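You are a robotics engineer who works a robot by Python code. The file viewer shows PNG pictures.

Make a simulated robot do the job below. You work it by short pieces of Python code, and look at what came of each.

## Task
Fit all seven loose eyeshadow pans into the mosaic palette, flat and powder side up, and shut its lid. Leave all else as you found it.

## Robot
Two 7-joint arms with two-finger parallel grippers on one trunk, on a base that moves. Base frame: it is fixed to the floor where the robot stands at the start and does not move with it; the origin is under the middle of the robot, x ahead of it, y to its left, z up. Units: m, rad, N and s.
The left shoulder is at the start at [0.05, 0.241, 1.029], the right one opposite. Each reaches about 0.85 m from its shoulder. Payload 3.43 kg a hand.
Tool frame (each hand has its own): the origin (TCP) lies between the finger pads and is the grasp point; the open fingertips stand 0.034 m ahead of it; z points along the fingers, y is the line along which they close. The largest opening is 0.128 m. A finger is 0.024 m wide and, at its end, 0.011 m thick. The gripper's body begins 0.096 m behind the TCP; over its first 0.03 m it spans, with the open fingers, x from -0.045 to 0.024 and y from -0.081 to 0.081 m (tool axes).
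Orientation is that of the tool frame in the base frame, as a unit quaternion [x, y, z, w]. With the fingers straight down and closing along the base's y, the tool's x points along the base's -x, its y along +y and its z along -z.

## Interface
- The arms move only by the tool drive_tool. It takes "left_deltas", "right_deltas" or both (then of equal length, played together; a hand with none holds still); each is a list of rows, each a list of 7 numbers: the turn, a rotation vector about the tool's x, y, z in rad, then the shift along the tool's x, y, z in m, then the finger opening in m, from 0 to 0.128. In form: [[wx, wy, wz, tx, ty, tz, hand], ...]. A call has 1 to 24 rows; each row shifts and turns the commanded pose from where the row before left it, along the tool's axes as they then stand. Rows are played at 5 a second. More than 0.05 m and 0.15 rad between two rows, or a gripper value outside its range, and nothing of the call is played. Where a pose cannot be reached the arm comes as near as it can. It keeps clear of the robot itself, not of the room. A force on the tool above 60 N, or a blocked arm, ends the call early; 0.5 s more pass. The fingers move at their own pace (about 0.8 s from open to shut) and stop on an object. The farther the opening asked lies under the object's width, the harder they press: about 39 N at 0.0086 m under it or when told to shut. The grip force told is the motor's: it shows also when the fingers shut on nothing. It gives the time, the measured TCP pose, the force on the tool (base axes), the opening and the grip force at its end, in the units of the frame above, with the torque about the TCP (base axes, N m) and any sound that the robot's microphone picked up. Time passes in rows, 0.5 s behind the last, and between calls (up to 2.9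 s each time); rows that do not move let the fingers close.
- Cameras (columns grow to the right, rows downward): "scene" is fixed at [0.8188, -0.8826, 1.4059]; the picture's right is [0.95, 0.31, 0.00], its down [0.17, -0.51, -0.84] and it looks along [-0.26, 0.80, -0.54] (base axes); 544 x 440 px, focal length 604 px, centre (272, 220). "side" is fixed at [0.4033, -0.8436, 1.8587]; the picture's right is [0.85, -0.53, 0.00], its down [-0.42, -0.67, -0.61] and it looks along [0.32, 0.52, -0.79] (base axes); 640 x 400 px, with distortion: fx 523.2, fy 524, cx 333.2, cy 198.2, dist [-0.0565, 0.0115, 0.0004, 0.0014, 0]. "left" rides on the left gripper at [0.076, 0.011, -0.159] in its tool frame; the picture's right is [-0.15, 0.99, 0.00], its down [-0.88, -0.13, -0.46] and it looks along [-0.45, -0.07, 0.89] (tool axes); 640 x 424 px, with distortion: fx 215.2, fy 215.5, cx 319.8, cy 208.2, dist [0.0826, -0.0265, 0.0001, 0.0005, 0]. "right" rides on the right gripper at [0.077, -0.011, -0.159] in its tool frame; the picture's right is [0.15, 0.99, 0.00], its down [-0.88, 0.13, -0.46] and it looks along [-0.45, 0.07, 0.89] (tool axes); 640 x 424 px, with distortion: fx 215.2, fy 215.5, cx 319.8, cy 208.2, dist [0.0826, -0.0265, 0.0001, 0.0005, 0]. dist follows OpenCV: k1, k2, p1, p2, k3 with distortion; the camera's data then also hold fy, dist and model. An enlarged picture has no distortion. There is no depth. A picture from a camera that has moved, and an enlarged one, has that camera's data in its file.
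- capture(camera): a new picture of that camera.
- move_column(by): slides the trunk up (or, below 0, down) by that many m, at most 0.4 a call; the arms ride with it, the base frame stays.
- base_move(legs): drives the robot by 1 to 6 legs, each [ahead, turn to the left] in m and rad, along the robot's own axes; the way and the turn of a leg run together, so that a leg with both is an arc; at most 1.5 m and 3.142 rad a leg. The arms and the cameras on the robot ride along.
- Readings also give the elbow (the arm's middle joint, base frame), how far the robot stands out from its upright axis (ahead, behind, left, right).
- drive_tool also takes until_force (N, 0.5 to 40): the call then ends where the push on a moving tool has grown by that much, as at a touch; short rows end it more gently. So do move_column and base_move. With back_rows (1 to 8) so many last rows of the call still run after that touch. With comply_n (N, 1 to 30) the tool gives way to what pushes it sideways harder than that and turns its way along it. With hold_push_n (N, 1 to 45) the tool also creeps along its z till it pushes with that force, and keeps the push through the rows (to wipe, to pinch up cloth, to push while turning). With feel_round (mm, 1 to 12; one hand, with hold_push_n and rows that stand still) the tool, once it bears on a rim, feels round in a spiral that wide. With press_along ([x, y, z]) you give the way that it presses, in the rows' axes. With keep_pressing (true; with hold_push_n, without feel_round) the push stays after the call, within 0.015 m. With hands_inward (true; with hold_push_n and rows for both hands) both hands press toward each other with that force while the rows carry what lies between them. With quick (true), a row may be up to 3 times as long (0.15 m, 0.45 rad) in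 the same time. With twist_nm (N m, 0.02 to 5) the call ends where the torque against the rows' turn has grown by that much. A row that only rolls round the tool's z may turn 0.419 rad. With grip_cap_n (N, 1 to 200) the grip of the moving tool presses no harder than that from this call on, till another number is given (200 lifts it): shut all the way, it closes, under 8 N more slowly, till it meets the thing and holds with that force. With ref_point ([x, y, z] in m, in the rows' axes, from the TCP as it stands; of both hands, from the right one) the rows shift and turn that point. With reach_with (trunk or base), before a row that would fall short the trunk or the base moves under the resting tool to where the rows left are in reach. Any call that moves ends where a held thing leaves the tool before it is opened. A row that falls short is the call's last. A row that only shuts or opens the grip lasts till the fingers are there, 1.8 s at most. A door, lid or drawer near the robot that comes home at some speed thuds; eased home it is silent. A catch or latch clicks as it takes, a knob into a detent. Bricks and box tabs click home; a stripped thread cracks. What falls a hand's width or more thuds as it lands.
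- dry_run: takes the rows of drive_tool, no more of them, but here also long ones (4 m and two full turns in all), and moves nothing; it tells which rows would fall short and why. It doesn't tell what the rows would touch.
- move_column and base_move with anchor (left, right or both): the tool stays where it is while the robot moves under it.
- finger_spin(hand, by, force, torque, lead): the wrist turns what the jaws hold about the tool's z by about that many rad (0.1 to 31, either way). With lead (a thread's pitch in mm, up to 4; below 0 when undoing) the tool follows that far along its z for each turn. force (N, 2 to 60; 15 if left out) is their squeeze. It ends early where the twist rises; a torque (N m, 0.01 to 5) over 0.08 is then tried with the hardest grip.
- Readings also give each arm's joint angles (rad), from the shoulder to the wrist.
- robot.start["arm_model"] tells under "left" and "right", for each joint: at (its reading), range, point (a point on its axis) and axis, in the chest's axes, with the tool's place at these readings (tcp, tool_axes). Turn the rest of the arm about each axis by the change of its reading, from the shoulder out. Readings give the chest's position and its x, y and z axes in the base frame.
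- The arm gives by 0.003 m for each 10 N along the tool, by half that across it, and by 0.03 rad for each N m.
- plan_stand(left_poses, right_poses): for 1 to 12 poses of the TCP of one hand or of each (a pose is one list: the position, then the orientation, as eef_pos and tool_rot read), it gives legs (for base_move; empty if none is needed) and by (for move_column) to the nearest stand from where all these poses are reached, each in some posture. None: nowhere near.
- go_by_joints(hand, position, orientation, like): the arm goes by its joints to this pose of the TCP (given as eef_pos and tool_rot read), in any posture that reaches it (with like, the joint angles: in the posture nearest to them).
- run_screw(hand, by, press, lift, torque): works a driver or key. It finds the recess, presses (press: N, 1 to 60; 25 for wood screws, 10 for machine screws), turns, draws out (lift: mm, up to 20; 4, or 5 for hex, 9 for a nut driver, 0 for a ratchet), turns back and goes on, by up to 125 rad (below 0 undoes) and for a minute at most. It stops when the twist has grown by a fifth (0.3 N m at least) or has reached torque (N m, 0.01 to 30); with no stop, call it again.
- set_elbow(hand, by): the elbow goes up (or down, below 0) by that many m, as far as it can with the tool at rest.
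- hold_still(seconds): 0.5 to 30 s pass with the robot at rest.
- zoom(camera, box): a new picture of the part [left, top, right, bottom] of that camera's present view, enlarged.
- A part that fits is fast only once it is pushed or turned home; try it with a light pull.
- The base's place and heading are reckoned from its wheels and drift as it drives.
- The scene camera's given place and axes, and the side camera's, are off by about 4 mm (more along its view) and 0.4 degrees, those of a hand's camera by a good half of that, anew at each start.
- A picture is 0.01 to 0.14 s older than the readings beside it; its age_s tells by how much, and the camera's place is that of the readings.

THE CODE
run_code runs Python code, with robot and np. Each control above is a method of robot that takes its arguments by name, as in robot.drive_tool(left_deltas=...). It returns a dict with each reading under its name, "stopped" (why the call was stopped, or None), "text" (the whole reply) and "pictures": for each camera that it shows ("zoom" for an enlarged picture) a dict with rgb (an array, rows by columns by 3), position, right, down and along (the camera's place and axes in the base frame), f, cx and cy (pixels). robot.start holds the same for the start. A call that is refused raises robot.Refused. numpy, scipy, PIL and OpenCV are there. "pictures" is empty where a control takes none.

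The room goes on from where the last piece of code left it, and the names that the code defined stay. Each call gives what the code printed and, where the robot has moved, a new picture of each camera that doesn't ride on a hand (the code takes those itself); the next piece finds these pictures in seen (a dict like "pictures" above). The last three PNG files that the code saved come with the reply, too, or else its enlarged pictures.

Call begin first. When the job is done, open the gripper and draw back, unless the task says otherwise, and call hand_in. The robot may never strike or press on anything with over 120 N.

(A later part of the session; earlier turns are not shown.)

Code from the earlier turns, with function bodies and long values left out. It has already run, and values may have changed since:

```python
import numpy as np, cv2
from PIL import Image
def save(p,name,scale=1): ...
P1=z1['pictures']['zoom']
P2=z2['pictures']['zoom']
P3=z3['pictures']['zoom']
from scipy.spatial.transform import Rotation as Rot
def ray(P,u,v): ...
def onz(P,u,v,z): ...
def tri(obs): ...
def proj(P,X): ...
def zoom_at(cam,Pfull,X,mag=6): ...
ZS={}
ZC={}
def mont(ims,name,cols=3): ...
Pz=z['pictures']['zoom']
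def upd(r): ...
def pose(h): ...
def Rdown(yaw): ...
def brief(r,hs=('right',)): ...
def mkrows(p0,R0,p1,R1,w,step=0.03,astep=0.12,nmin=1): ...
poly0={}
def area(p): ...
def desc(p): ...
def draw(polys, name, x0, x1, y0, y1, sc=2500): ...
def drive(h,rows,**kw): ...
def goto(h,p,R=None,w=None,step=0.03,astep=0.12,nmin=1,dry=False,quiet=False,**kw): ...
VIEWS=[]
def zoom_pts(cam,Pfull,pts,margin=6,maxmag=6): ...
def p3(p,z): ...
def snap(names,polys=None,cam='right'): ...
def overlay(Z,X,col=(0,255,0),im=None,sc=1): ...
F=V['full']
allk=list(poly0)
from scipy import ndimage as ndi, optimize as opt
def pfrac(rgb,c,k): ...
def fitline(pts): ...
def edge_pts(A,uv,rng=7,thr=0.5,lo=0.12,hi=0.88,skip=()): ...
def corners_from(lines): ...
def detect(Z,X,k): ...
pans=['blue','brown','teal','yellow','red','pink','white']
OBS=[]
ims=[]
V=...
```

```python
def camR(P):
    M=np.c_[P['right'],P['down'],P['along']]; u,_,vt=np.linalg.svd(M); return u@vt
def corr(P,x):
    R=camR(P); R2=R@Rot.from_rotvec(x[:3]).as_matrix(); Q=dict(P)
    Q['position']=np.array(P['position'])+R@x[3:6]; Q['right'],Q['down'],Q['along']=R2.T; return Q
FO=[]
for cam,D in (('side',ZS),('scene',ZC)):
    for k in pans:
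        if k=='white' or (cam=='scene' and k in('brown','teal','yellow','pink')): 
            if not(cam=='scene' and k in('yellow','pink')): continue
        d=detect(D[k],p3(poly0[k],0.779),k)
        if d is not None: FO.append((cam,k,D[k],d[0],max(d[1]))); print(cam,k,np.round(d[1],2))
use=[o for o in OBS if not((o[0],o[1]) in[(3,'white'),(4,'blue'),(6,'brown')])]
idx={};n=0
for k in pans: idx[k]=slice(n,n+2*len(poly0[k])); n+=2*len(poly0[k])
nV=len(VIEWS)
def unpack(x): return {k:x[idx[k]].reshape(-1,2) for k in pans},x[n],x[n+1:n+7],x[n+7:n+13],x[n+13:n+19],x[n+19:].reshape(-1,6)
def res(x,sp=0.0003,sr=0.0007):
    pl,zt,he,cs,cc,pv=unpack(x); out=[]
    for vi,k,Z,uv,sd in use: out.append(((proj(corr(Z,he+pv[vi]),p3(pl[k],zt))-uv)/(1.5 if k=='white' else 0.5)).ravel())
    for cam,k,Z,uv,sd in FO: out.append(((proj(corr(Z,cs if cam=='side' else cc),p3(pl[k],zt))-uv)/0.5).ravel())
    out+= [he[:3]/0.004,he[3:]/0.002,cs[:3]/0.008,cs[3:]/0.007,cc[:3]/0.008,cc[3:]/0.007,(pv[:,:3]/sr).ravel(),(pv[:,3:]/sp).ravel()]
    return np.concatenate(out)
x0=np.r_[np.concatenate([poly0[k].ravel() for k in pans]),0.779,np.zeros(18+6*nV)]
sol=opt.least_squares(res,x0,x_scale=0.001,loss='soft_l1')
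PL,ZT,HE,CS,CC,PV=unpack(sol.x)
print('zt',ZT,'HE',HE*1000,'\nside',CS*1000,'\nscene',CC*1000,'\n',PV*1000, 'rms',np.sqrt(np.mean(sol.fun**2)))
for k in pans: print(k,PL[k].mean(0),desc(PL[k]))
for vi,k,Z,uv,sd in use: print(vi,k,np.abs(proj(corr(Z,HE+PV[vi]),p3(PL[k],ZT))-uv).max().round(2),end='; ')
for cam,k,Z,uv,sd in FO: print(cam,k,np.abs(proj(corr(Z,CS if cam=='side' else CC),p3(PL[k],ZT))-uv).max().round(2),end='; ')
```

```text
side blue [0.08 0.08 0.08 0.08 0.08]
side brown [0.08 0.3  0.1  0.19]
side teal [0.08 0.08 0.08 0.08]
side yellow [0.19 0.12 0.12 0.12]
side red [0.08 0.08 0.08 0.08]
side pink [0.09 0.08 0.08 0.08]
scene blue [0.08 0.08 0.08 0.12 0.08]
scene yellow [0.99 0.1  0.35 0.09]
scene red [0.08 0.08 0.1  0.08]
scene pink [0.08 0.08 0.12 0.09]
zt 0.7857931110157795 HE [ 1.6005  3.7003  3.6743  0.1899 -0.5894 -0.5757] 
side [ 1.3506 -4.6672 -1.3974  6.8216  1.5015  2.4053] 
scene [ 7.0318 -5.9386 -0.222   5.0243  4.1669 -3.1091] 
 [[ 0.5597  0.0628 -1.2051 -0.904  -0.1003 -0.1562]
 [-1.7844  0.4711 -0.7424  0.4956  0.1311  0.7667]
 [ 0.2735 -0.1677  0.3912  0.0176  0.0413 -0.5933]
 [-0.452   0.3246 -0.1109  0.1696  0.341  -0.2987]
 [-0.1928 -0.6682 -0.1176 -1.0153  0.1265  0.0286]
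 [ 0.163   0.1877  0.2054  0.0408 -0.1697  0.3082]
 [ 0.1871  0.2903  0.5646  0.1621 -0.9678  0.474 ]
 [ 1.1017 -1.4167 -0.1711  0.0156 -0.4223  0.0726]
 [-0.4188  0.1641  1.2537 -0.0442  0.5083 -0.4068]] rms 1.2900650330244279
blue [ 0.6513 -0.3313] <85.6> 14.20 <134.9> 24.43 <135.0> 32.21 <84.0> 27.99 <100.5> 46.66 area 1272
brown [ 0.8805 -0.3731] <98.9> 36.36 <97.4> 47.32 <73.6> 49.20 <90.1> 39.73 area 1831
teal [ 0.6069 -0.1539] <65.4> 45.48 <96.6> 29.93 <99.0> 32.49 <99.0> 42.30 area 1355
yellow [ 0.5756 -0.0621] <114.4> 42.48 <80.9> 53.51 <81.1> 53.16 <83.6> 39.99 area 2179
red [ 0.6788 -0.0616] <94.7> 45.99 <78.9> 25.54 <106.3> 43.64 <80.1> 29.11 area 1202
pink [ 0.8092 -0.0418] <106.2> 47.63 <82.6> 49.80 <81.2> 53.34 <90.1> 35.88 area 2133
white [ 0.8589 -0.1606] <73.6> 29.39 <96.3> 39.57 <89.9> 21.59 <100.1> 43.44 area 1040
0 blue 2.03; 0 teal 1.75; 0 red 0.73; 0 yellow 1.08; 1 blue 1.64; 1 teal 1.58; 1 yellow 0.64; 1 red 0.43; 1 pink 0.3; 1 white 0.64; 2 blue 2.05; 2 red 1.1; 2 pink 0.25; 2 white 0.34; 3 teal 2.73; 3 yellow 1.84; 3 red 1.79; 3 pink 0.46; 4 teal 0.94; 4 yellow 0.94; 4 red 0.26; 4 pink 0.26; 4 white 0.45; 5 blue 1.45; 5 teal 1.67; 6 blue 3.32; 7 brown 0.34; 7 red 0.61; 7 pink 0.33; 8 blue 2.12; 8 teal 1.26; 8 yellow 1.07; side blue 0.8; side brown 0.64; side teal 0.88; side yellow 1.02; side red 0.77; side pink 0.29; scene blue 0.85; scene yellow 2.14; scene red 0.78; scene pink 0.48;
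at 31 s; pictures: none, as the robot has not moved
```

```python
def edge_pts2(rgb,uv,rng=4,lo=0.12,hi=0.88,skip=(),minc=18):
    im=rgb.astype(float); out=[];cn=uv.mean(0); H,W=im.shape[:2]
    for i in range(len(uv)):
        a,b=uv[i],uv[(i+1)%len(uv)]; e=b-a;L=np.linalg.norm(e); n_=np.array([e[1],-e[0]])/L
        if n_@(a-cn)<0:n_=-n_
        pts=[];ts=np.arange(-rng-4,rng+3.01,0.25)
        if i not in skip:
          for s_ in np.linspace(lo,hi,max(8,int(L/3))):
            q=a+e*s_+np.outer(ts,n_)
            if q[:,0].min()<2 or q[:,1].min()<2 or q[:,0].max()>W-3 or q[:,1].max()>H-3: continue
            v=0
            for o in(-1,0,1):
                qq=q+o*e/L; v=v+np.stack([ndi.map_coordinates(im[...,c_],[qq[:,1],qq[:,0]],order=1) for c_ in range(3)],1)/3
            d=np.linalg.norm(v-v[:8].mean(0),axis=1)
            j=np.where(d>minc)[0]
            if len(j)==0 or j[0]<8 or j[0]>len(d)-8: continue
            j=j[0]; thr=0.5*d[j:j+11].max(); j2=np.where(d>thr)[0][0]
            if j2<4: continue
            t=ts[j2-1]+0.25*(thr-d[j2-1])/(d[j2]-d[j2-1]); pts.append(a+e*s_+t*n_)
        out.append(np.array(pts))
    return out
def refine2(Z,uv):
    E=edge_pts2(Z['rgb'],uv)
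    if min(len(e) for e in E)<6: return uv
    return corners_from([fitline(e) for e in E])
use0=use;FO0=FO
use=[(vi,k,Z,refine2(Z,uv),sd) for vi,k,Z,uv,sd in use0]
FO=[(cam,k,Z,refine2(Z,uv),sd) for cam,k,Z,uv,sd in FO0 if (cam,k)!=('scene','yellow')]
sol=opt.least_squares(res,sol.x,x_scale=0.001,loss='soft_l1',args=(0.0005,0.001))
PL,ZT,HE,CS,CC,PV=unpack(sol.x)
print('zt',ZT,'HE',HE*1000,'\nside',CS*1000,'\nscene',CC*1000,'\n',PV*1000, 'rms',np.sqrt(np.mean(sol.fun**2)))
for k in pans: print(k,PL[k].mean(0),desc(PL[k]))
for vi,k,Z,uv,sd in use: print(vi,k,np.abs(proj(corr(Z,HE+PV[vi]),p3(PL[k],ZT))-uv).max().round(2),end='; ')
for cam,k,Z,uv,sd in FO: print(cam,k,np.abs(proj(corr(Z,CS if cam=='side' else CC),p3(PL[k],ZT))-uv).max().round(2),end='; ')
# recess first guess
ZSc=corr(ZS['pal'],CS); Z0c=corr(VIEWS[0]['z']['rec'],HE+PV[0])
rec0=[]
for a,b in [((685,737),(176,96)),((972,540),(153,563)),((983,433),(256,685)),((612,39),(968,771)),((261,262),(1094,224))]:
    X,e=tri([(ZSc,a[0]/2,a[1]/2),(Z0c,b[0]/2,b[1]/2)]); print(X,e); rec0.append(X)
rec0=np.array(rec0); print(desc(rec0[:,:2]))
```

```text
zt 0.7859469395526457 HE [ 1.0283  3.8499  4.5911 -0.1475 -0.7163 -0.7345] 
side [ 0.7458 -4.7118 -0.5487  7.0716  0.8101  2.1152] 
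scene [ 7.791  -4.9676  0.2165  4.2679  4.9626 -2.3025] 
 [[ 0.41   -0.3483 -0.9915 -0.6942 -0.4086 -0.1628]
 [-1.09    0.6797 -0.747   0.4757  0.3004  0.8608]
 [ 0.3258 -0.3112  0.0973  0.0591  0.0755 -0.4646]
 [-0.6346  0.7196 -0.0139  0.1315  0.4854 -0.3478]
 [-0.366  -1.1528 -0.0136 -0.7388  0.1289  0.0597]
 [-0.0751  0.5249 -0.1673  0.0698 -0.1667  0.5239]
 [ 0.5407  0.2079  0.5202  0.4189 -0.3148 -0.3119]
 [ 2.2772 -0.9877  0.2851 -0.1561 -0.4849  0.4231]
 [-0.3458  0.4942  1.6206  0.039   0.276  -0.1858]] rms 0.5444087632560687
blue [ 0.6512 -0.3314] <85.3> 13.94 <135.0> 24.36 <135.0> 31.94 <83.6> 27.55 <101.0> 46.29 area 1243
brown [ 0.88   -0.3734] <99.1> 36.36 <97.4> 47.02 <73.7> 49.28 <89.7> 39.56 area 1822
teal [ 0.607  -0.1539] <65.5> 44.93 <96.3> 29.60 <98.8> 32.10 <99.4> 41.52 area 1318
yellow [ 0.5756 -0.0621] <114.4> 42.37 <80.8> 53.46 <81.2> 52.97 <83.6> 39.97 area 2170
red [ 0.6788 -0.0617] <94.7> 45.95 <79.0> 25.45 <106.3> 43.68 <80.0> 29.14 area 1201
pink [ 0.8093 -0.042 ] <106.2> 47.56 <82.5> 49.66 <81.2> 53.19 <90.1> 35.74 area 2121
white [ 0.8589 -0.1609] <73.5> 29.40 <96.3> 39.55 <89.7> 21.60 <100.4> 43.38 area 1039
0 blue 0.16; 0 teal 0.5; 0 red 0.58; 0 yellow 0.55; 1 blue 0.33; 1 teal 0.27; 1 yellow 0.52; 1 red 0.35; 1 pink 0.29; 1 white 0.4; 2 blue 0.5; 2 red 0.26; 2 pink 0.2; 2 white 0.33; 3 teal 0.34; 3 yellow 1.1; 3 red 0.65; 3 pink 0.43; 4 teal 0.39; 4 yellow 0.53; 4 red 0.56; 4 pink 0.6; 4 white 0.36; 5 blue 0.43; 5 teal 0.38; 6 blue 0.27; 7 brown 0.25; 7 red 0.93; 7 pink 0.39; 8 blue 0.33; 8 teal 0.5; 8 yellow 0.24; side blue 0.23; side brown 0.6; side teal 0.71; side yellow 0.37; side red 0.31; side pink 1.26; scene blue 0.22; scene red 0.18; scene pink 0.5; [ 0.7244 -0.3369  0.7899] [0.00015967036002837893, 0.00015967036002844016]
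[ 0.7962 -0.3291  0.7898] [0.00022921974438827456, 0.00022921974438782654]
[ 0.8127 -0.3089  0.789 ] [0.0003198709657925955, 0.00031987096579247706]
[ 0.7993 -0.1864  0.789 ] [0.00020528558440869362, 0.00020528558440899733]
[ 0.7087 -0.1968  0.7893] [0.00010115691743141448, 0.00010115691743133288]
<90.1> 72.21 <135.5> 26.09 <134.5> 123.23 <89.7> 91.14 <90.2> 141.02 area 12683
at 31 s; pictures: none, as the robot has not moved
```

```python
def rec_model(rp):
    # rp: x,y of near-right corner, angle, Wx, Ly, cut, zfloor, zrim
    x,y,a,Wx,Ly,cut=rp[:6]; q=np.array([[0,0],[Wx-cut,0],[Wx,cut],[Wx,Ly],[0,Ly]])
    return q@np.array([[np.cos(a),np.sin(a)],[-np.sin(a),np.cos(a)]])+[x,y]
def rec_vis(Z,rp):
    p=rec_model(rp); zs=[]
    for i in range(5):
        a,b=p[i],p[(i+1)%5]; e=b-a; nin=np.array([-e[1],e[0]])
        zs.append(6 if nin@(Z['position'][:2]-a)>0 else 7)
    return zs
def rec_edges(Z,rp,rng=6,edges=range(5)):
    p=rec_model(rp); zs=rec_vis(Z,rp); im=Z['rgb'].astype(float); A=im[...,1]; H,W=A.shape; out=[]
    cn=proj(Z,np.r_[p.mean(0),rp[6]])[0]
    for i in edges:
        a,b=proj(Z,p3(p[[i,(i+1)%5]],rp[zs[i]])); e=b-a;L=np.linalg.norm(e); n_=np.array([e[1],-e[0]])/L
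        if n_@(a-cn)<0:n_=-n_
        ts=np.arange(-rng-3,rng+3.01,0.25);pts=[]
        for s_ in np.linspace(0.08,0.92,max(8,int(L/5))):
            q=a+e*s_+np.outer(ts,n_)
            if q[:,0].min()<2 or q[:,1].min()<2 or q[:,0].max()>W-3 or q[:,1].max()>H-3: continue
            v=np.mean([ndi.map_coordinates(A,[(q+o*e/L)[:,1],(q+o*e/L)[:,0]],order=1) for o in(-1.5,0,1.5)],0)
            g=-ndi.gaussian_filter1d(v,2.5,order=1); j=np.argmax(g[12:-12])+12
            if v[j-10]-v[j+10]<18 or v[j+10]>55 : continue
            dj=0.5*(g[j-1]-g[j+1])/(g[j-1]-2*g[j]+g[j+1]-1e-9); pts.append(a+e*s_+(ts[j]+0.25*np.clip(dj,-1,1))*n_)
        if len(pts)>=7:
            l=fitline(pts)
            if l[2]<0.5:
                t=l[3]@e; pp=l[3][[t.argmin(),t.argmax()]]; pp=pp-np.outer(pp@l[0]-l[1],l[0]); out.append((i,zs[i],pp,l[2]))
    return out
def line_res(Z,a,b,pp):
    A_,B_=proj(Z,np.array([a,b])); e=(B_-A_)/np.linalg.norm(B_-A_); return (pp-A_)@np.array([e[1],-e[0]])
RP=np.array([0.7244,-0.3369,0.111,0.0912,0.141,0.0185,0.785,0.7895])
srcs=[(vi,VIEWS[vi]['z']['rec']) for vi in (0,1,5,7,8,3,4)]+[('side',ZS['pal'])]+[('scene',ZC[k]) for k in('c_nl','c_fl','c_nr','c_fr')]
def cx_(tag,he,cs,cc,pv): return cs if tag=='side' else cc if tag=='scene' else he+pv[tag]
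xx=np.r_[sol.x,RP]
for it,rng in enumerate((9,4)):
    RO=[(tag,Z,rec_edges(corr(Z,cx_(tag,HE,CS,CC,PV)),RP,rng)) for tag,Z in srcs]
    def res2(x):
        rp=x[-8:]; pl,zt,he,cs,cc,pv=unpack(x[:-8]); p=rec_model(rp); out=[res(x[:-8],0.0005,0.001)]
        for tag,Z,E in RO:
            Q=corr(Z,cx_(tag,he,cs,cc,pv))
            for i,zi,pp,sd in E: out.append(line_res(Q,np.r_[p[i],rp[zi]],np.r_[p[(i+1)%5],rp[zi]],pp)/0.5)
        return np.concatenate(out)
    s2=opt.least_squares(res2,xx,x_scale=0.001,loss='soft_l1'); xx=s2.x; RP=xx[-8:]
    PL,ZT,HE,CS,CC,PV=unpack(xx[:-8])
print('RP',RP*1000,'\nzt',ZT,'HE',HE*1000,'\nside',CS*1000,'\nscene',CC*1000,'\n',PV*1000, 'rms',np.sqrt(np.mean(s2.fun**2)))
p=rec_model(RP)
for tag,Z,E in RO:
    Q=corr(Z,cx_(tag,HE,CS,CC,PV)); print(tag,[(i,zi,line_res(Q,np.r_[p[i],RP[zi]],np.r_[p[(i+1)%5],RP[zi]],pp).round(1).tolist()) for i,zi,pp,sd in E])
for k in pans: print(k,PL[k].mean(0),desc(PL[k]))
Q=corr(ZC['c_fl'],CC); im=overlay(Q,p3(p,RP[6]),sc=2); overlay(Q,p3(p,RP[7]),(0,255,255),im,2); Image.fromarray(im).save('a.png')
Q=corr(ZC['blue'],CC); im=overlay(Q,p3(PL['blue'],ZT),sc=2); overlay(Q,p3(PL['blue'],ZT-0.008),(0,255,255),im,2); Image.fromarray(im).save('b.png')
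```

```text
RP [ 725.3755 -336.7869  109.0719   88.6724  140.2639   17.9617  786.2056  790.1394] 
zt 0.7860590318994877 HE [ 1.714   3.9973  4.6073 -0.2475 -0.4978 -0.7122] 
side [ 0.5788 -4.5075 -0.7378  6.739   0.5534  1.9682] 
scene [ 9.852  -4.2772  0.8247  3.6539  6.9036 -1.5695] 
 [[ 0.5423 -0.0648 -0.688  -0.7896 -0.5008 -0.0621]
 [-1.3007  0.884  -0.5444  0.4012  0.2264  0.7234]
 [ 0.2867 -0.5438  0.1658  0.1035  0.0621 -0.5149]
 [-0.2612  0.4523  0.0483  0.1534  0.6708 -0.2701]
 [-0.9403 -1.6592 -0.3206 -0.5565  0.0612 -0.0962]
 [-0.2495  0.4053  0.042   0.0448 -0.0637  0.5785]
 [ 0.5236  0.1536  0.5474  0.3628 -0.3165 -0.296 ]
 [ 2.1485 -1.0681 -0.0807 -0.0354 -0.4298  0.3747]
 [-0.0517  0.9904  1.9057 -0.0862  0.2898 -0.1282]] rms 0.9108954679822988
0 [(0, 6, [-0.0, 0.0]), (1, 6, [-0.3, -0.2]), (2, 6, [-0.8, -0.7]), (3, 6, [0.2, 0.1]), (4, 7, [-0.7, -0.4])]
1 [(0, 6, [-0.3, -0.1]), (1, 6, [-0.1, -0.0]), (2, 6, [0.3, 0.1]), (3, 7, [-0.5, -0.4]), (4, 7, [-1.3, -1.9])]
5 [(0, 6, [0.2, 0.2]), (1, 6, [-0.0, -0.0]), (2, 6, [0.1, -0.2]), (3, 6, [0.1, -0.1]), (4, 6, [0.4, 0.5])]
7 [(0, 7, [-0.8, -0.9]), (1, 6, [0.6, 0.7]), (2, 6, [0.4, 0.7]), (3, 6, [0.0, -0.2]), (4, 6, [0.4, 0.4])]
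8 [(0, 6, [0.2, 0.2]), (1, 6, [-0.2, -0.2]), (2, 6, [-1.3, -0.4]), (3, 6, [0.2, 0.1]), (4, 7, [-4.2, -3.9])]
3 [(0, 6, [-0.5, 0.1]), (1, 6, [-0.3, -0.3]), (2, 6, [0.7, 0.6]), (3, 7, [-0.2, 0.1]), (4, 6, [0.5, 0.7])]
4 [(0, 6, [-0.2, 0.1]), (1, 6, [-0.1, 0.0]), (2, 6, [0.3, 0.1]), (3, 7, [-0.4, -0.0]), (4, 7, [-0.8, -0.6])]
side [(0, 7, [-0.1, -0.1]), (1, 7, [-0.2, -0.1]), (2, 6, [-0.6, -0.4]), (3, 6, [-0.1, -0.1]), (4, 7, [-3.1, -3.0])]
scene [(3, 6, [0.3, 0.2]), (4, 6, [0.9, 0.8])]
scene [(3, 6, [0.4, 0.2])]
scene [(0, 7, [0.4, 0.2]), (4, 6, [0.8, 0.7])]
scene [(0, 7, [0.3, 0.2]), (1, 7, [0.3, 0.3])]
blue [ 0.6511 -0.3314] <85.3> 13.94 <135.0> 24.35 <135.0> 31.93 <83.6> 27.54 <101.0> 46.28 area 1243
brown [ 0.88   -0.3733] <99.1> 36.36 <97.4> 47.00 <73.8> 49.27 <89.7> 39.56 area 1822
teal [ 0.6069 -0.1539] <65.5> 44.93 <96.3> 29.60 <98.8> 32.10 <99.3> 41.53 area 1319
yellow [ 0.5755 -0.0622] <114.5> 42.38 <80.8> 53.47 <81.2> 52.99 <83.6> 39.98 area 2171
red [ 0.6787 -0.0617] <94.7> 45.94 <79.0> 25.45 <106.3> 43.68 <80.0> 29.14 area 1201
pink [ 0.8092 -0.0421] <106.2> 47.55 <82.5> 49.66 <81.2> 53.17 <90.1> 35.74 area 2121
white [ 0.8588 -0.1609] <73.5> 29.40 <96.3> 39.53 <89.7> 21.59 <100.4> 43.36 area 1038
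at 31 s; pictures: a.png, b.png
```

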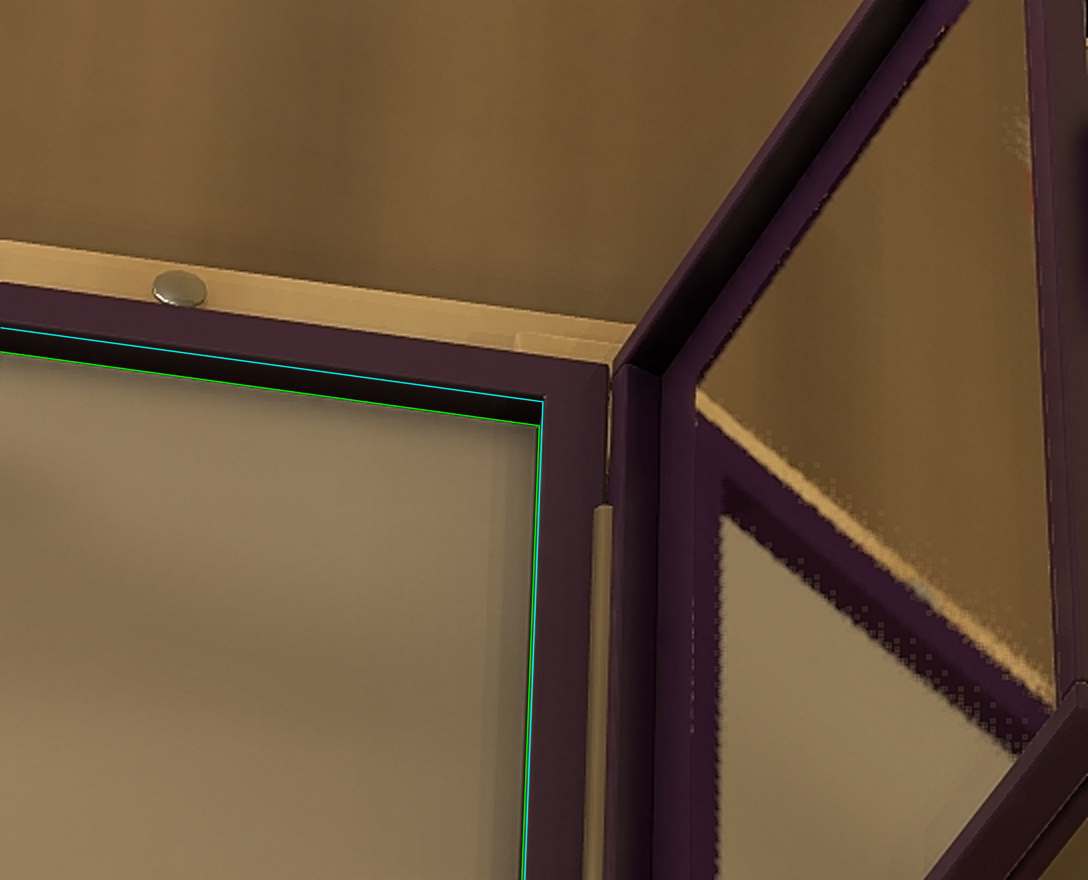

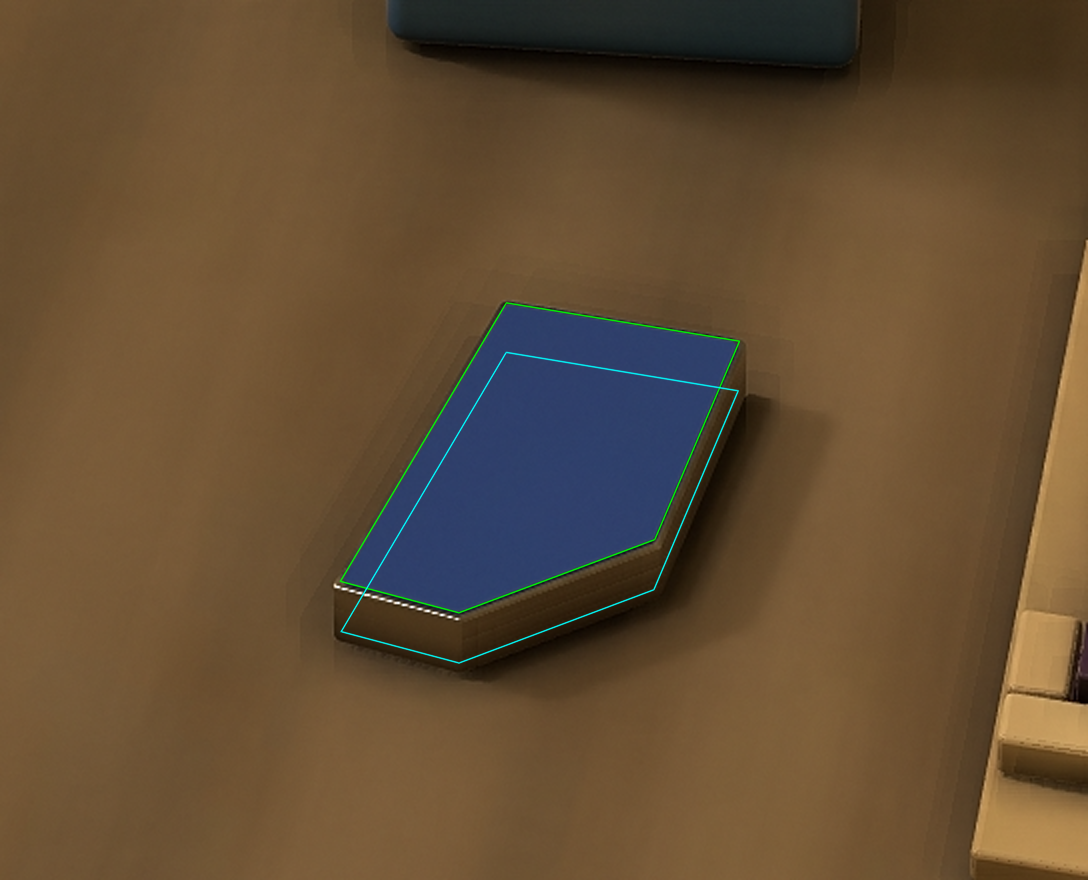

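```python
def centroid(p):
    x,y=p.T;x1,y1=np.roll(p,-1,0).T;c_=x*y1-x1*y
    return np.array([((x+x1)*c_).sum(),((y+y1)*c_).sum()])/(3*c_.sum())
def R2(a): return np.array([[np.cos(a),-np.sin(a)],[np.sin(a),np.cos(a)]])
C0s={k:centroid(PL[k]) for k in pans}; SH={k:PL[k]-C0s[k] for k in pans}
def place(k,t): return SH[k]@R2(t[2]).T+t[:2]
# palette frame: origin at centre, u toward hinge (x), v to the left (y)
walls={'blue':[(0,'R'),(1,'C'),(2,'F')],'red':[(3,'R')],'white':[(2,'R'),(1,'N')],'yellow':[(2,'N')],'teal':[(1,'F')],'pink':[(2,'F'),(3,'L')],'brown':[(2,'L'),(3,'N')]}
adj=[('blue',4,'red',0),('red',2,'white',3),('blue',3,'teal',0),('red',1,'teal',0),('red',1,'yellow',3),('white',0,'yellow',3),('teal',3,'yellow',0),('teal',2,'pink',1),('yellow',1,'pink',1),('yellow',1,'brown',0),('pink',0,'brown',1)]
WD={'R':0,'C':45,'F':90,'L':180,'N':270}
init={'blue':(0.03,-0.045),'red':(0,-0.045),'white':(-0.03,-0.047),'yellow':(-0.02,0),'teal':(0.025,-0.003),'pink':(0.022,0.043),'brown':(-0.022,0.047)}
t0=[]
for k in pans:
    i,w=walls[k][0]; e=SH[k][(i+1)%len(SH[k])]-SH[k][i]; t0+= [*init[k],(np.radians(WD[w])-np.arctan2(e[1],e[0])+np.pi)%(2*np.pi)-np.pi]
def edge(p,i): return p[i],p[(i+1)%len(p)]
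def outn(a,b): e=(b-a)/np.linalg.norm(b-a); return np.array([e[1],-e[0]])
def lres(x):
    T=x[:21].reshape(7,3); W,L,cd,g=x[21:25]; P={k:place(k,T[i]) for i,k in enumerate(pans)}; o=[]
    for k in pans:
        for i,w in walls[k]:
            for q in edge(P[k],i):
                o.append({'R':q[1]+L/2,'L':L/2-q[1],'N':q[0]+W/2,'F':W/2-q[0],'C':cd-(q[0]-q[1])/2**.5}[w]-g/2)
    for a,i,b,j in adj:
        A,B=edge(P[a],i); n_=outn(A,B)
        for q in edge(P[b],j): o.append((q-A)@n_-g)
    return np.array(o)*1000
ls=opt.least_squares(lres,np.r_[t0,0.09,0.14,0.068,0.003],x_scale=0.001)
print(ls.x[21:]*1000,np.abs(ls.fun).max()); print(ls.fun.round(2))
TL={k:ls.x[3*i:3*i+3].copy() for i,k in enumerate(pans)}
for k in pans: print(k,TL[k][:2]*1000,np.degrees(TL[k][2]))
W_,L_,cd_,g_=ls.x[21:]; cut_=(W_+L_)/2-cd_*2**.5; print('cut',cut_)
recL=np.array([[-W_/2,-L_/2],[W_/2-cut_,-L_/2],[W_/2,-L_/2+cut_],[W_/2,L_/2],[-W_/2,L_/2]])
draw({**{k:place(k,TL[k]) for k in pans},'rec':recL},'a.png',-0.055,0.055,-0.08,0.08,6000)
Q=corr(VIEWS[7]['z']['rec'],HE+PV[7]); im=cv2.resize(Q['rgb'],None,fx=2.5,fy=2.5,interpolation=cv2.INTER_CUBIC); im=np.uint8(255*(im/255)**0.6); Image.fromarray(im).save('b.png')
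```

```text
[ 90.5573 140.61    68.95     2.8638] 0.1363992025010354
[ 0.01  0.02 -0.01  0.01 -0.   -0.    0.02 -0.05 -0.14 -0.01  0.07  0.08  0.11  0.04 -0.    0.02 -0.06 -0.09  0.04 -0.01 -0.07  0.03 -0.01  0.01
 -0.01  0.01  0.04 -0.05  0.02  0.    0.    0.03 -0.03  0.02 -0.02 -0.02  0.06  0.1  -0.    0.   -0.05  0.03  0.01  0.   -0.07 -0.08]
blue [ 28.3181 -43.4672] 1.0425637574464073
brown [-21.9312  48.709 ] -20.43464034985166
teal [23.6122 -2.8677] -34.48177535356509
yellow [-21.4557   0.2748] 93.11423029679375
red [ -1.8281 -47.228 ] 78.16225622822238
pink [22.9774 42.7394] -73.98088875624624
white [-30.9178 -47.3334] 102.61364022429434
cut 0.018073640693542725
at 31 s; pictures: a.png, b.png
```

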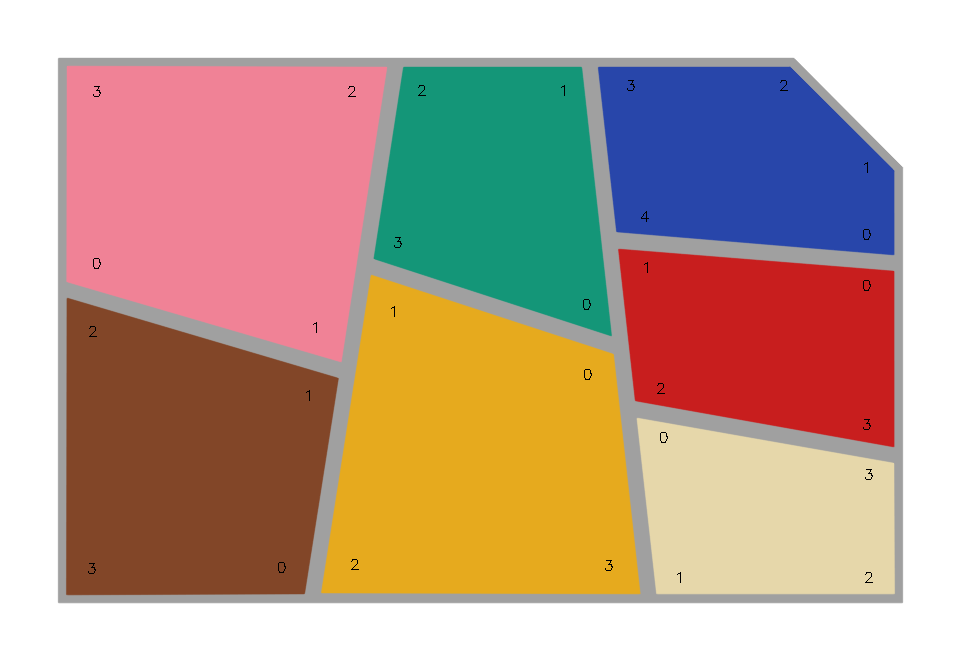

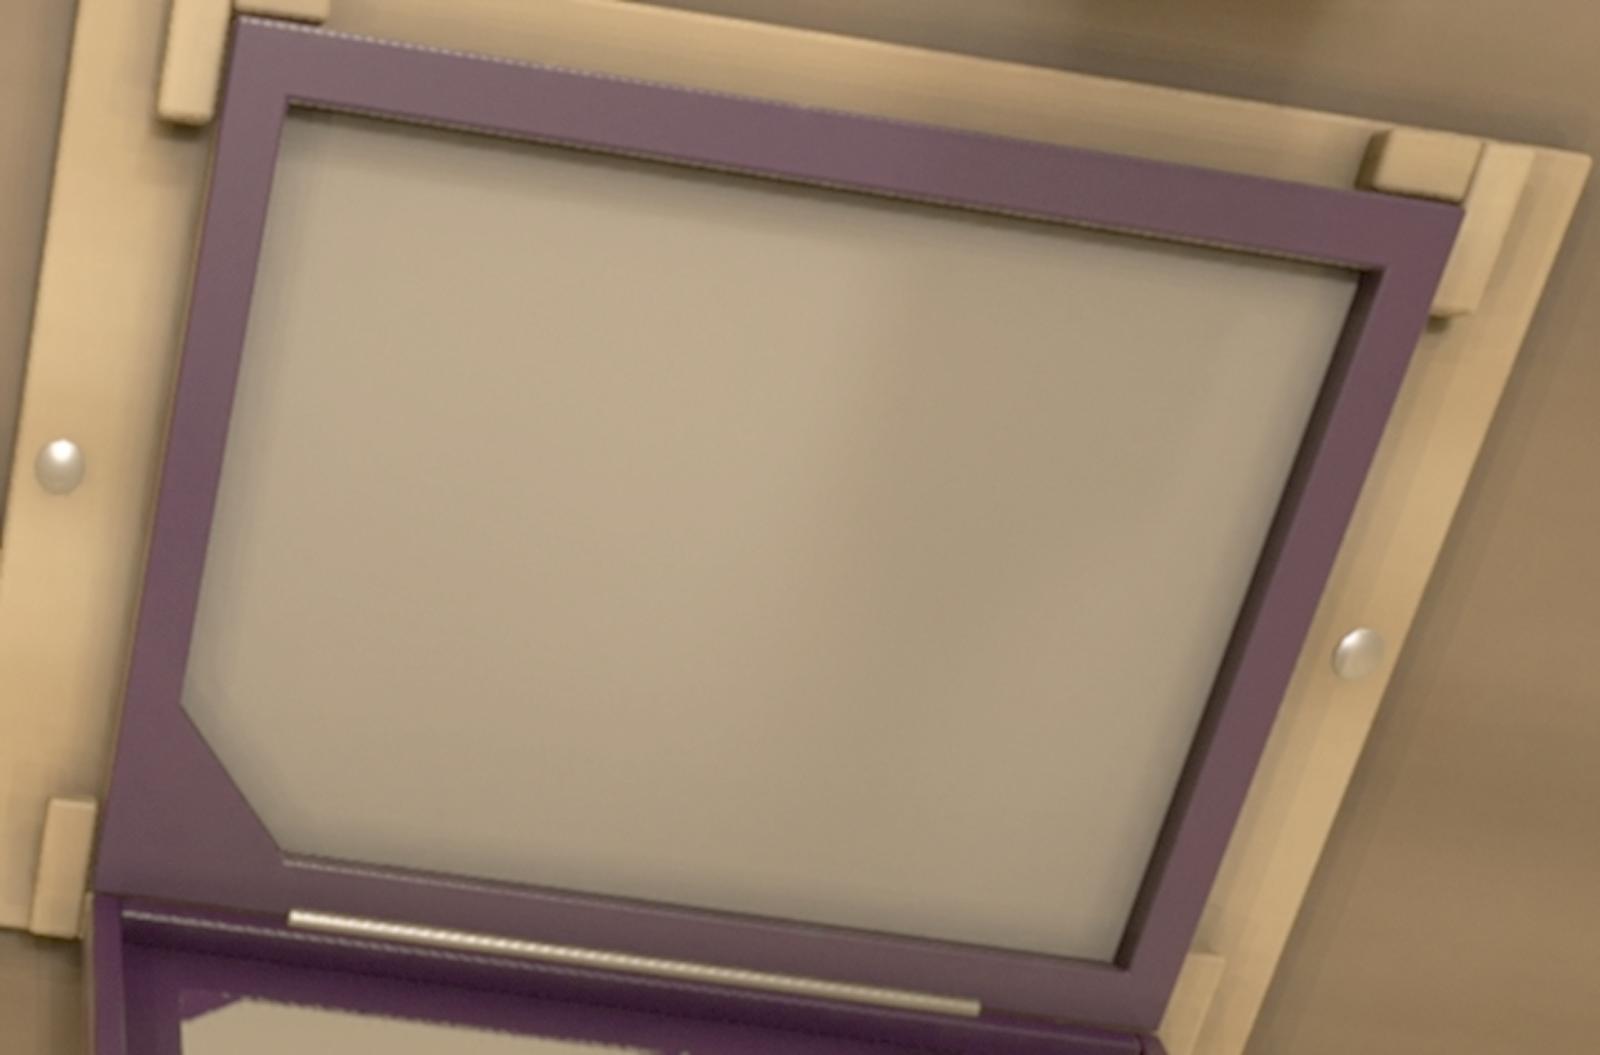

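```python
def crop(Z,X,half=50,sc=6,gam=0.6):
    u,v=np.int32(proj(Z,X)[0]); H,W=Z['rgb'].shape[:2]; u=int(np.clip(u,half,W-half)); v=int(np.clip(v,half,H-half))
    Q=dict(Z); im=cv2.resize(Z['rgb'][v-half:v+half,u-half:u+half],None,fx=sc,fy=sc,interpolation=cv2.INTER_CUBIC)
    Q['rgb']=np.uint8(255*(im/255)**gam); Q['f']=Z['f']*sc; Q['cx']=(Z['cx']-(u-half)+0.5)*sc-0.5; Q['cy']=(Z['cy']-(v-half)+0.5)*sc-0.5
    return Q
p=rec_model(RP)
cr=[crop(corr(ZC['c_nl'],CC),np.r_[p[4],0.788]),crop(corr(ZC['c_nr'],CC),np.r_[p[0],0.788]),crop(corr(ZC['c_fl'],CC),np.r_[p[3],0.788]),
    crop(corr(VIEWS[7]['z']['rec'],HE+PV[7]),np.r_[p[4],0.788]),crop(corr(VIEWS[5]['z']['rec'],HE+PV[5]),np.r_[p[0],0.788]),crop(corr(VIEWS[0]['z']['rec'],HE+PV[0]),np.r_[p[0],0.788])]
mont([q['rgb'] for q in cr],'a.png',3)
```

```text
at 31 s; pictures: a.png
```

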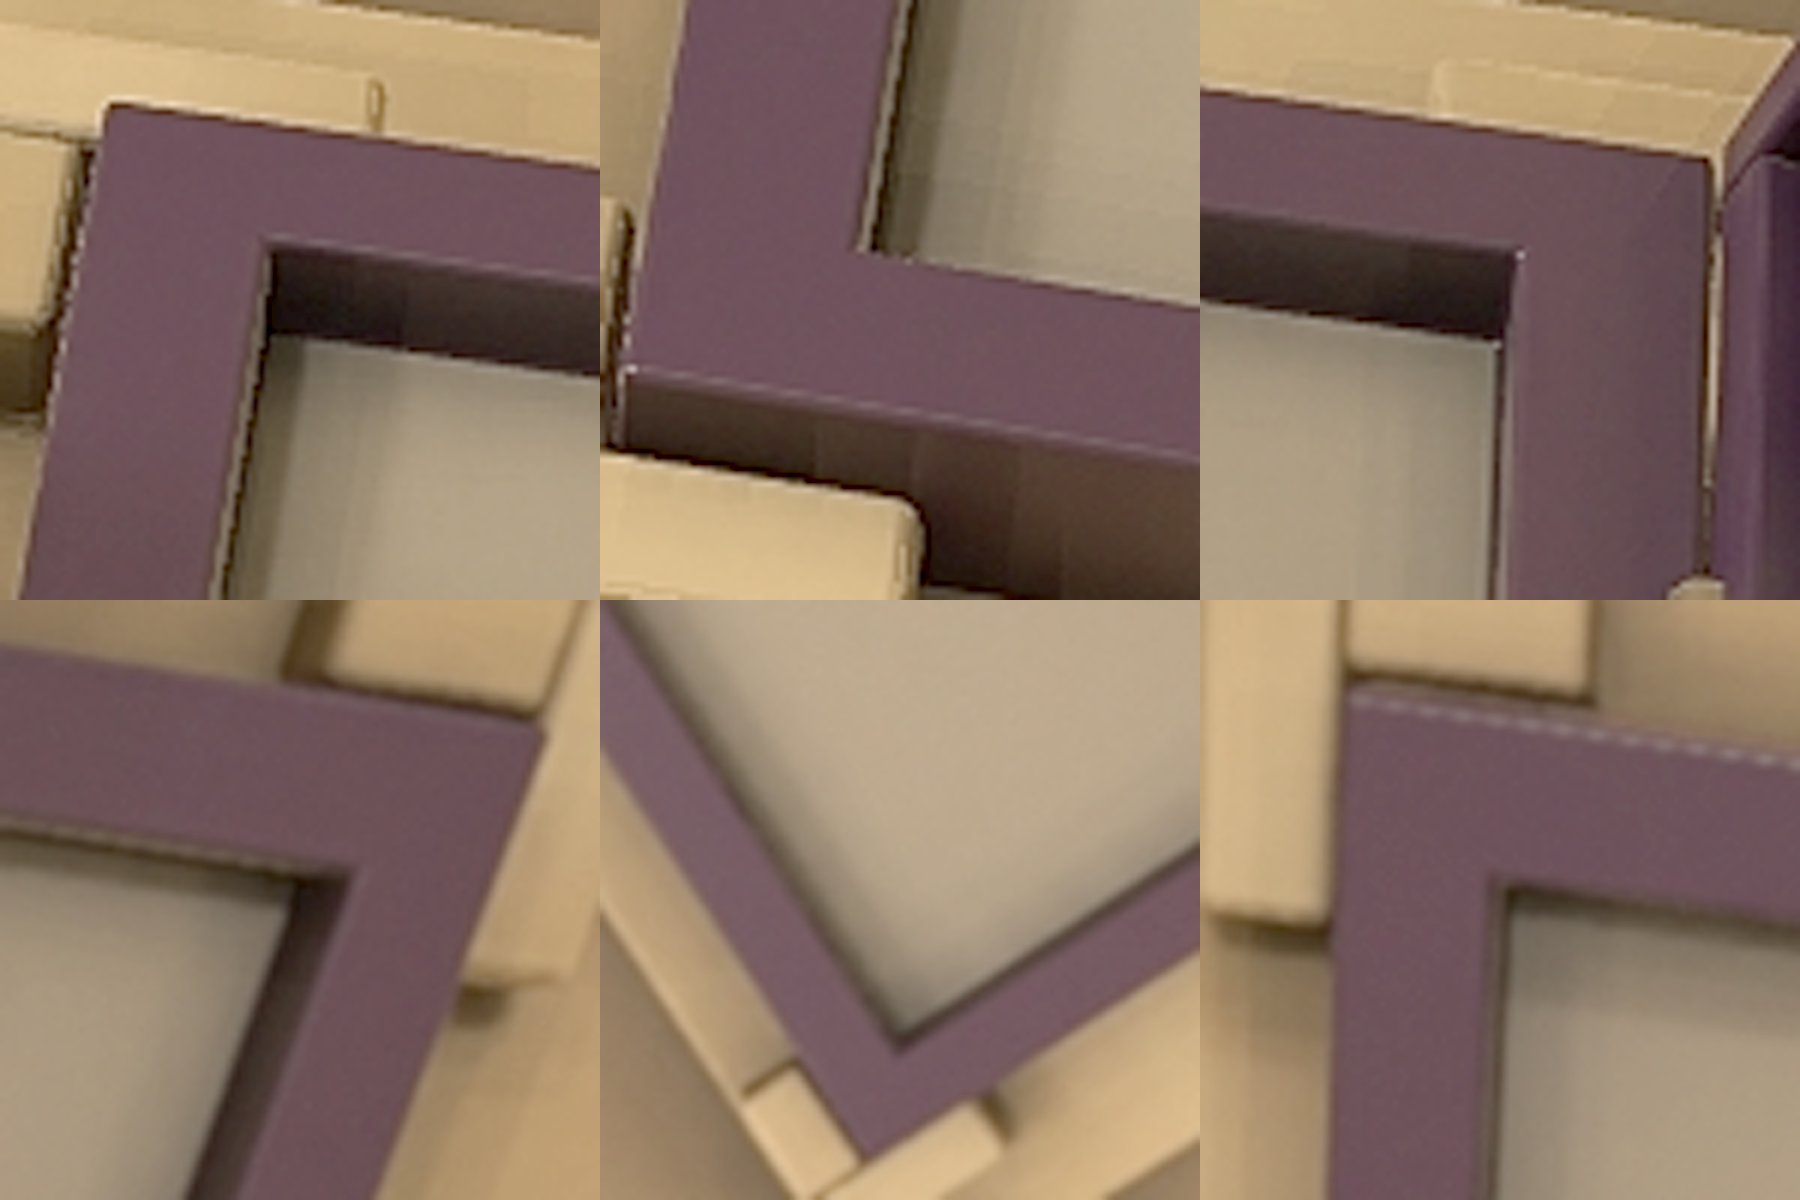

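```python
picks=[(0,(266,238),'NL','top'),(0,(273,333),'NL','floor'),(0,(106,102),'NL','out'),(1,(260,251),'NR','top'),(1,(26,370),'NR','out'),(2,(320,253),'FL','top'),(2,(297,344),'FL','floor'),(2,(512,159),'FL','out'),
(3,(355,273),'NL','top'),(3,(547,132),'NL','out'),(4,(297,454),'NR','top'),(4,(270,555),'NR','out'),(5,(293,278),'NR','top'),(5,(148,97),'NR','out')]
sg={'NL':(-1,1),'NR':(-1,-1),'FL':(1,1)}
def pres(x):
    o=[]
    for ci,uv,cn,ty in picks:
        ex={'top':0.0002,'floor':0,'out':x[5]}[ty]
        q=R2(x[2])@(np.array(sg[cn])*[W_/2+ex,L_/2+ex])+x[:2]
        o+=list((proj(cr[ci],np.r_[q,x[3] if ty=='floor' else x[4]])[0]-uv)/6)
    return np.array(o)
sp=opt.least_squares(pres,[0.76,-0.26,0.109,0.786,0.791,0.01],x_scale=0.001); print(sp.x*1000,sp.fun.round(1))
PC=sp.x[:2].copy();PA=sp.x[2];ZF=sp.x[3];ZR=sp.x[4];RIM=sp.x[5]
def topal(p): return (np.atleast_2d(p)[:,:2]-PC)@R2(PA)
def frompal(p): return np.atleast_2d(p)@R2(PA).T+PC
P3c=corr(P3,CS);Pzc=corr(Pz,CC);P1c=corr(P1,CS);P2c=corr(P2,CC)
for k,(a,b) in {'pump':((380,12),(672,183)),'pinkbottle':((173,37),(565,148)),'perfume':((530,300),(560,328))}.items():
    print(k,tri([(P3c,a[0]/1.5,a[1]/1.5),(Pzc,b[0]/1.5,b[1]/1.5)]))
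for k,(a,b) in {'lidL_in':((445,49),(591,54)),'lidL_out':((453,48),(610,60)),'lidR_in':((636,238),(606,343)),'lidR_out':((647,237),(627,350)),'tabL':((528,114),(621,154)),'tabR':((569,152),(626,216)),'hinge_r':((536,352),(455,472))}.items():
    X,e=tri([(P1c,a[0]/1.5,a[1]/1.5),(P2c,b[0]/1.5,b[1]/1.5)]); print(k,X,topal(X)*1000,(X[2]-ZR)*1000,np.round(e,4))
for k in pans: print(k,topal(PL[k]).ravel()*1000)
F=corr(VIEWS[0]['full'],HE)
print('wall',topal(np.array([onz(F,2/1.5,163/1.5,0),onz(F,303/1.5,204/1.5,0)])),'table edge',topal(np.array([onz(F,560/1.5,369/1.5,0.778),onz(F,836/1.5,397/1.5,0.778)])))
F=VIEWS[7]['full']; save(F,'a.png',2)
```

```text
[ 761.1129 -262.174   110.1293  785.7875  790.6677    7.6026] [-0.1  0.8 -1.7  0.3  0.4  0.2  0.1 -0.1  0.9  0.4  0.9 -0.3  1.7 -0.2  0.  -0.5  0.1 -0.7  0.2 -0.1 -0.2  0.5  0.   1.2  0.4 -0.5  0.7 -0.7]
pump (array([0.6607, 0.0138, 0.8832]), [0.0008718985660261218, 0.0008718985660262055])
pinkbottle (array([0.5436, 0.0763, 0.8681]), [0.0002553860246281738, 0.000255386024628105])
perfume (array([ 0.6347, -0.239 ,  0.8981]), [0.0009588381068283848, 0.0009588381068283937])
lidL_in [ 0.8422 -0.1777  0.8924] [[89.8957 75.0621]] 101.73712206116126 [0.0011 0.0011]
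lidL_out [ 0.8487 -0.1762  0.8892] [[96.4715 75.8742]] 98.4973280981254 [0. 0.]
lidR_in [ 0.8595 -0.3272  0.8887] [[ 90.6358 -75.4541]] 98.00057386153205 [0.0013 0.0013]
lidR_out [ 0.8656 -0.3285  0.888 ] [[ 96.5348 -77.4307]] 97.31144626765497 [0.0005 0.0005]
tabL [ 0.8563 -0.2358  0.8927] [[97.4774 15.7457]] 102.03480419543831 [0.0001 0.0001]
tabR [ 0.8607 -0.2666  0.8912] [[ 98.4831 -15.3021]] 100.53975611306154 [0.0006 0.0006]
hinge_r [ 0.8187 -0.3073  0.7934] [[ 52.33   -51.1475]] 2.7301937437609336 [0. 0.]
blue [-135.6696  -77.0246 -121.8425  -78.7984 -102.5684  -63.9162  -98.4789  -32.2455 -126.0182  -31.7642]
brown [  89.822  -146.536   126.0291 -143.2242  127.8411  -96.2545   80.0459 -108.2008]
teal [-154.5572   95.0489 -117.5295  120.4957 -131.5048  146.588  -161.7887  135.9439]
yellow [-185.9945  206.2998 -148.4061  186.7213 -131.6012  237.4801 -183.8608  246.2191]
red [-80.8159 194.4484 -34.8766 195.1438 -40.0925 220.0586 -83.6407 223.4505]
pink [ 43.5549 209.43    80.6847 179.7288 106.3595 222.2408  57.1845 242.4671]
white [123.8474  67.0774 130.2393  95.7696  92.8358 108.5737  85.9353  88.1134]
wall [[ 0.1741 -1.4521]
 [ 0.1719 -0.567 ]] table edge [[0.1733 0.1278]
 [0.167  0.5037]]
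at 31 s; pictures: a.png
```

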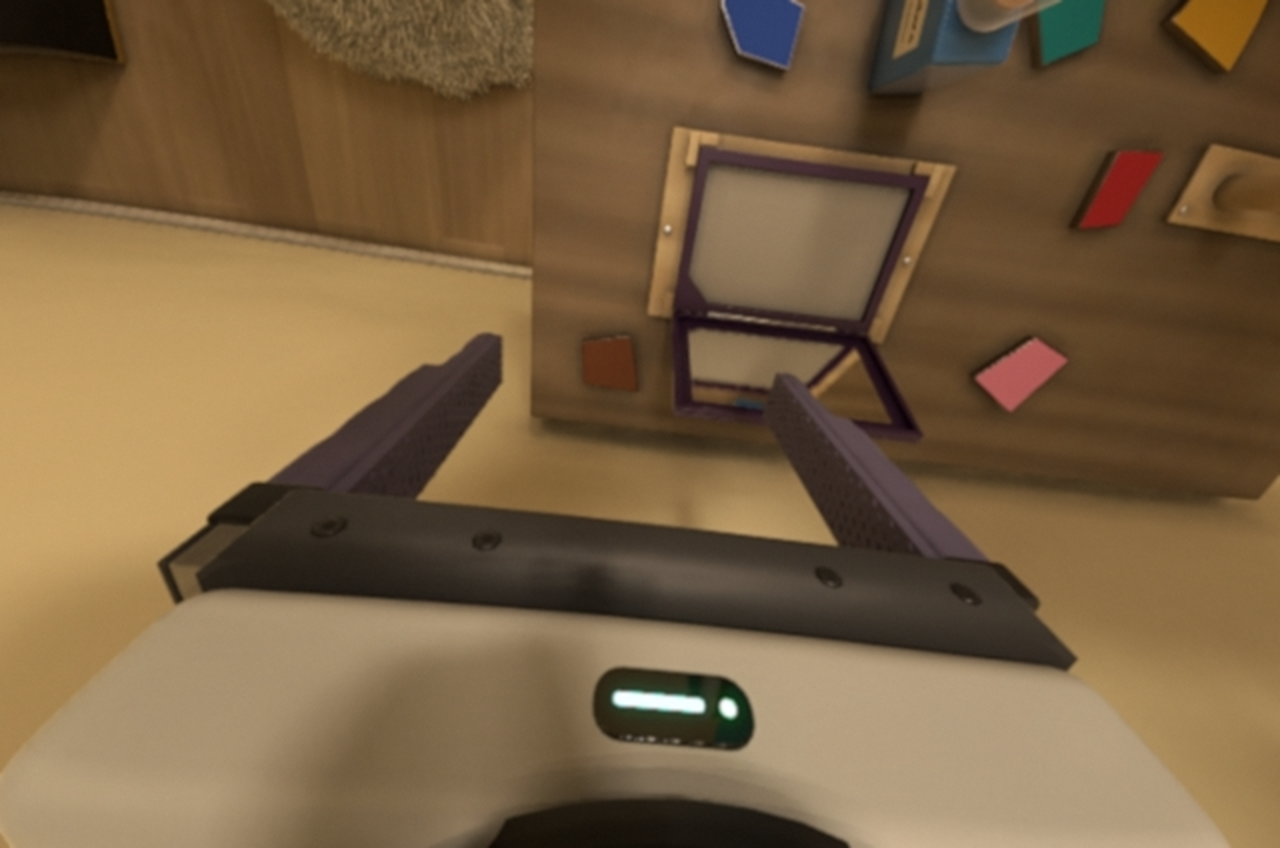

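```python
Fc=corr(VIEWS[7]['full'],HE); p7,R7=VIEWS[7]['pose']
def tool_on(u,v,ax,val):
    o,d=ray(Fc,u,v); o=R7.inv().apply(o-p7); d=R7.inv().apply(d); return o+d*(val-o[ax])/d[ax]
for nm,uv in {'carrierL':(160,565),'railL':(200,585),'railL2':(290,490),'railR':(1077,660),'railR2':(985,562),'carrierR':(1038,603),'tipL':(501,337),'tipL2':(501,385),'tipR':(777,376),'tipR2':(768,425)}.items():
    print(nm,tool_on(uv[0]/2,uv[1]/2,2,0.034 if 'tip' in nm else -0.096),tool_on(uv[0]/2,uv[1]/2,0,0.024))
Za=robot.zoom(camera='side',box=[360,330,467,397])['pictures']['zoom']; save(Za,'a.png',1.5)
Zb=robot.zoom(camera='scene',box=[200,20,440,330])['pictures']['zoom']; save(Zb,'b.png',2)
save({'rgb':Fc['rgb'][80:160,130:290]},'c.png',6)
```

```text
carrierL [ 0.0017 -0.0908 -0.096 ] [ 0.024  -0.0674 -0.1149]
railL [-0.0029 -0.0852 -0.096 ] [ 0.024  -0.0605 -0.1174]
railL2 [ 0.0223 -0.0647 -0.096 ] [ 0.024 -0.063 -0.098]
railR [-0.0005  0.0957 -0.096 ] [ 0.024   0.0617 -0.1162]
railR2 [ 0.0231  0.0633 -0.096 ] [ 0.024   0.0621 -0.097 ]
carrierR [ 0.0144  0.0785 -0.096 ] [ 0.024   0.0647 -0.1057]
tipL [ 0.0107 -0.0649  0.034 ] [ 0.024  -0.0542 -0.0049]
tipL2 [-0.0132 -0.065   0.034 ] [ 0.024  -0.0431 -0.0459]
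tipR [0.01   0.0657 0.034 ] [ 0.024   0.0495 -0.0065]
tipR2 [-0.0164  0.0689  0.034 ] [ 0.024   0.034  -0.0498]
at 31 s; pictures: a.png, b.png, c.png
```

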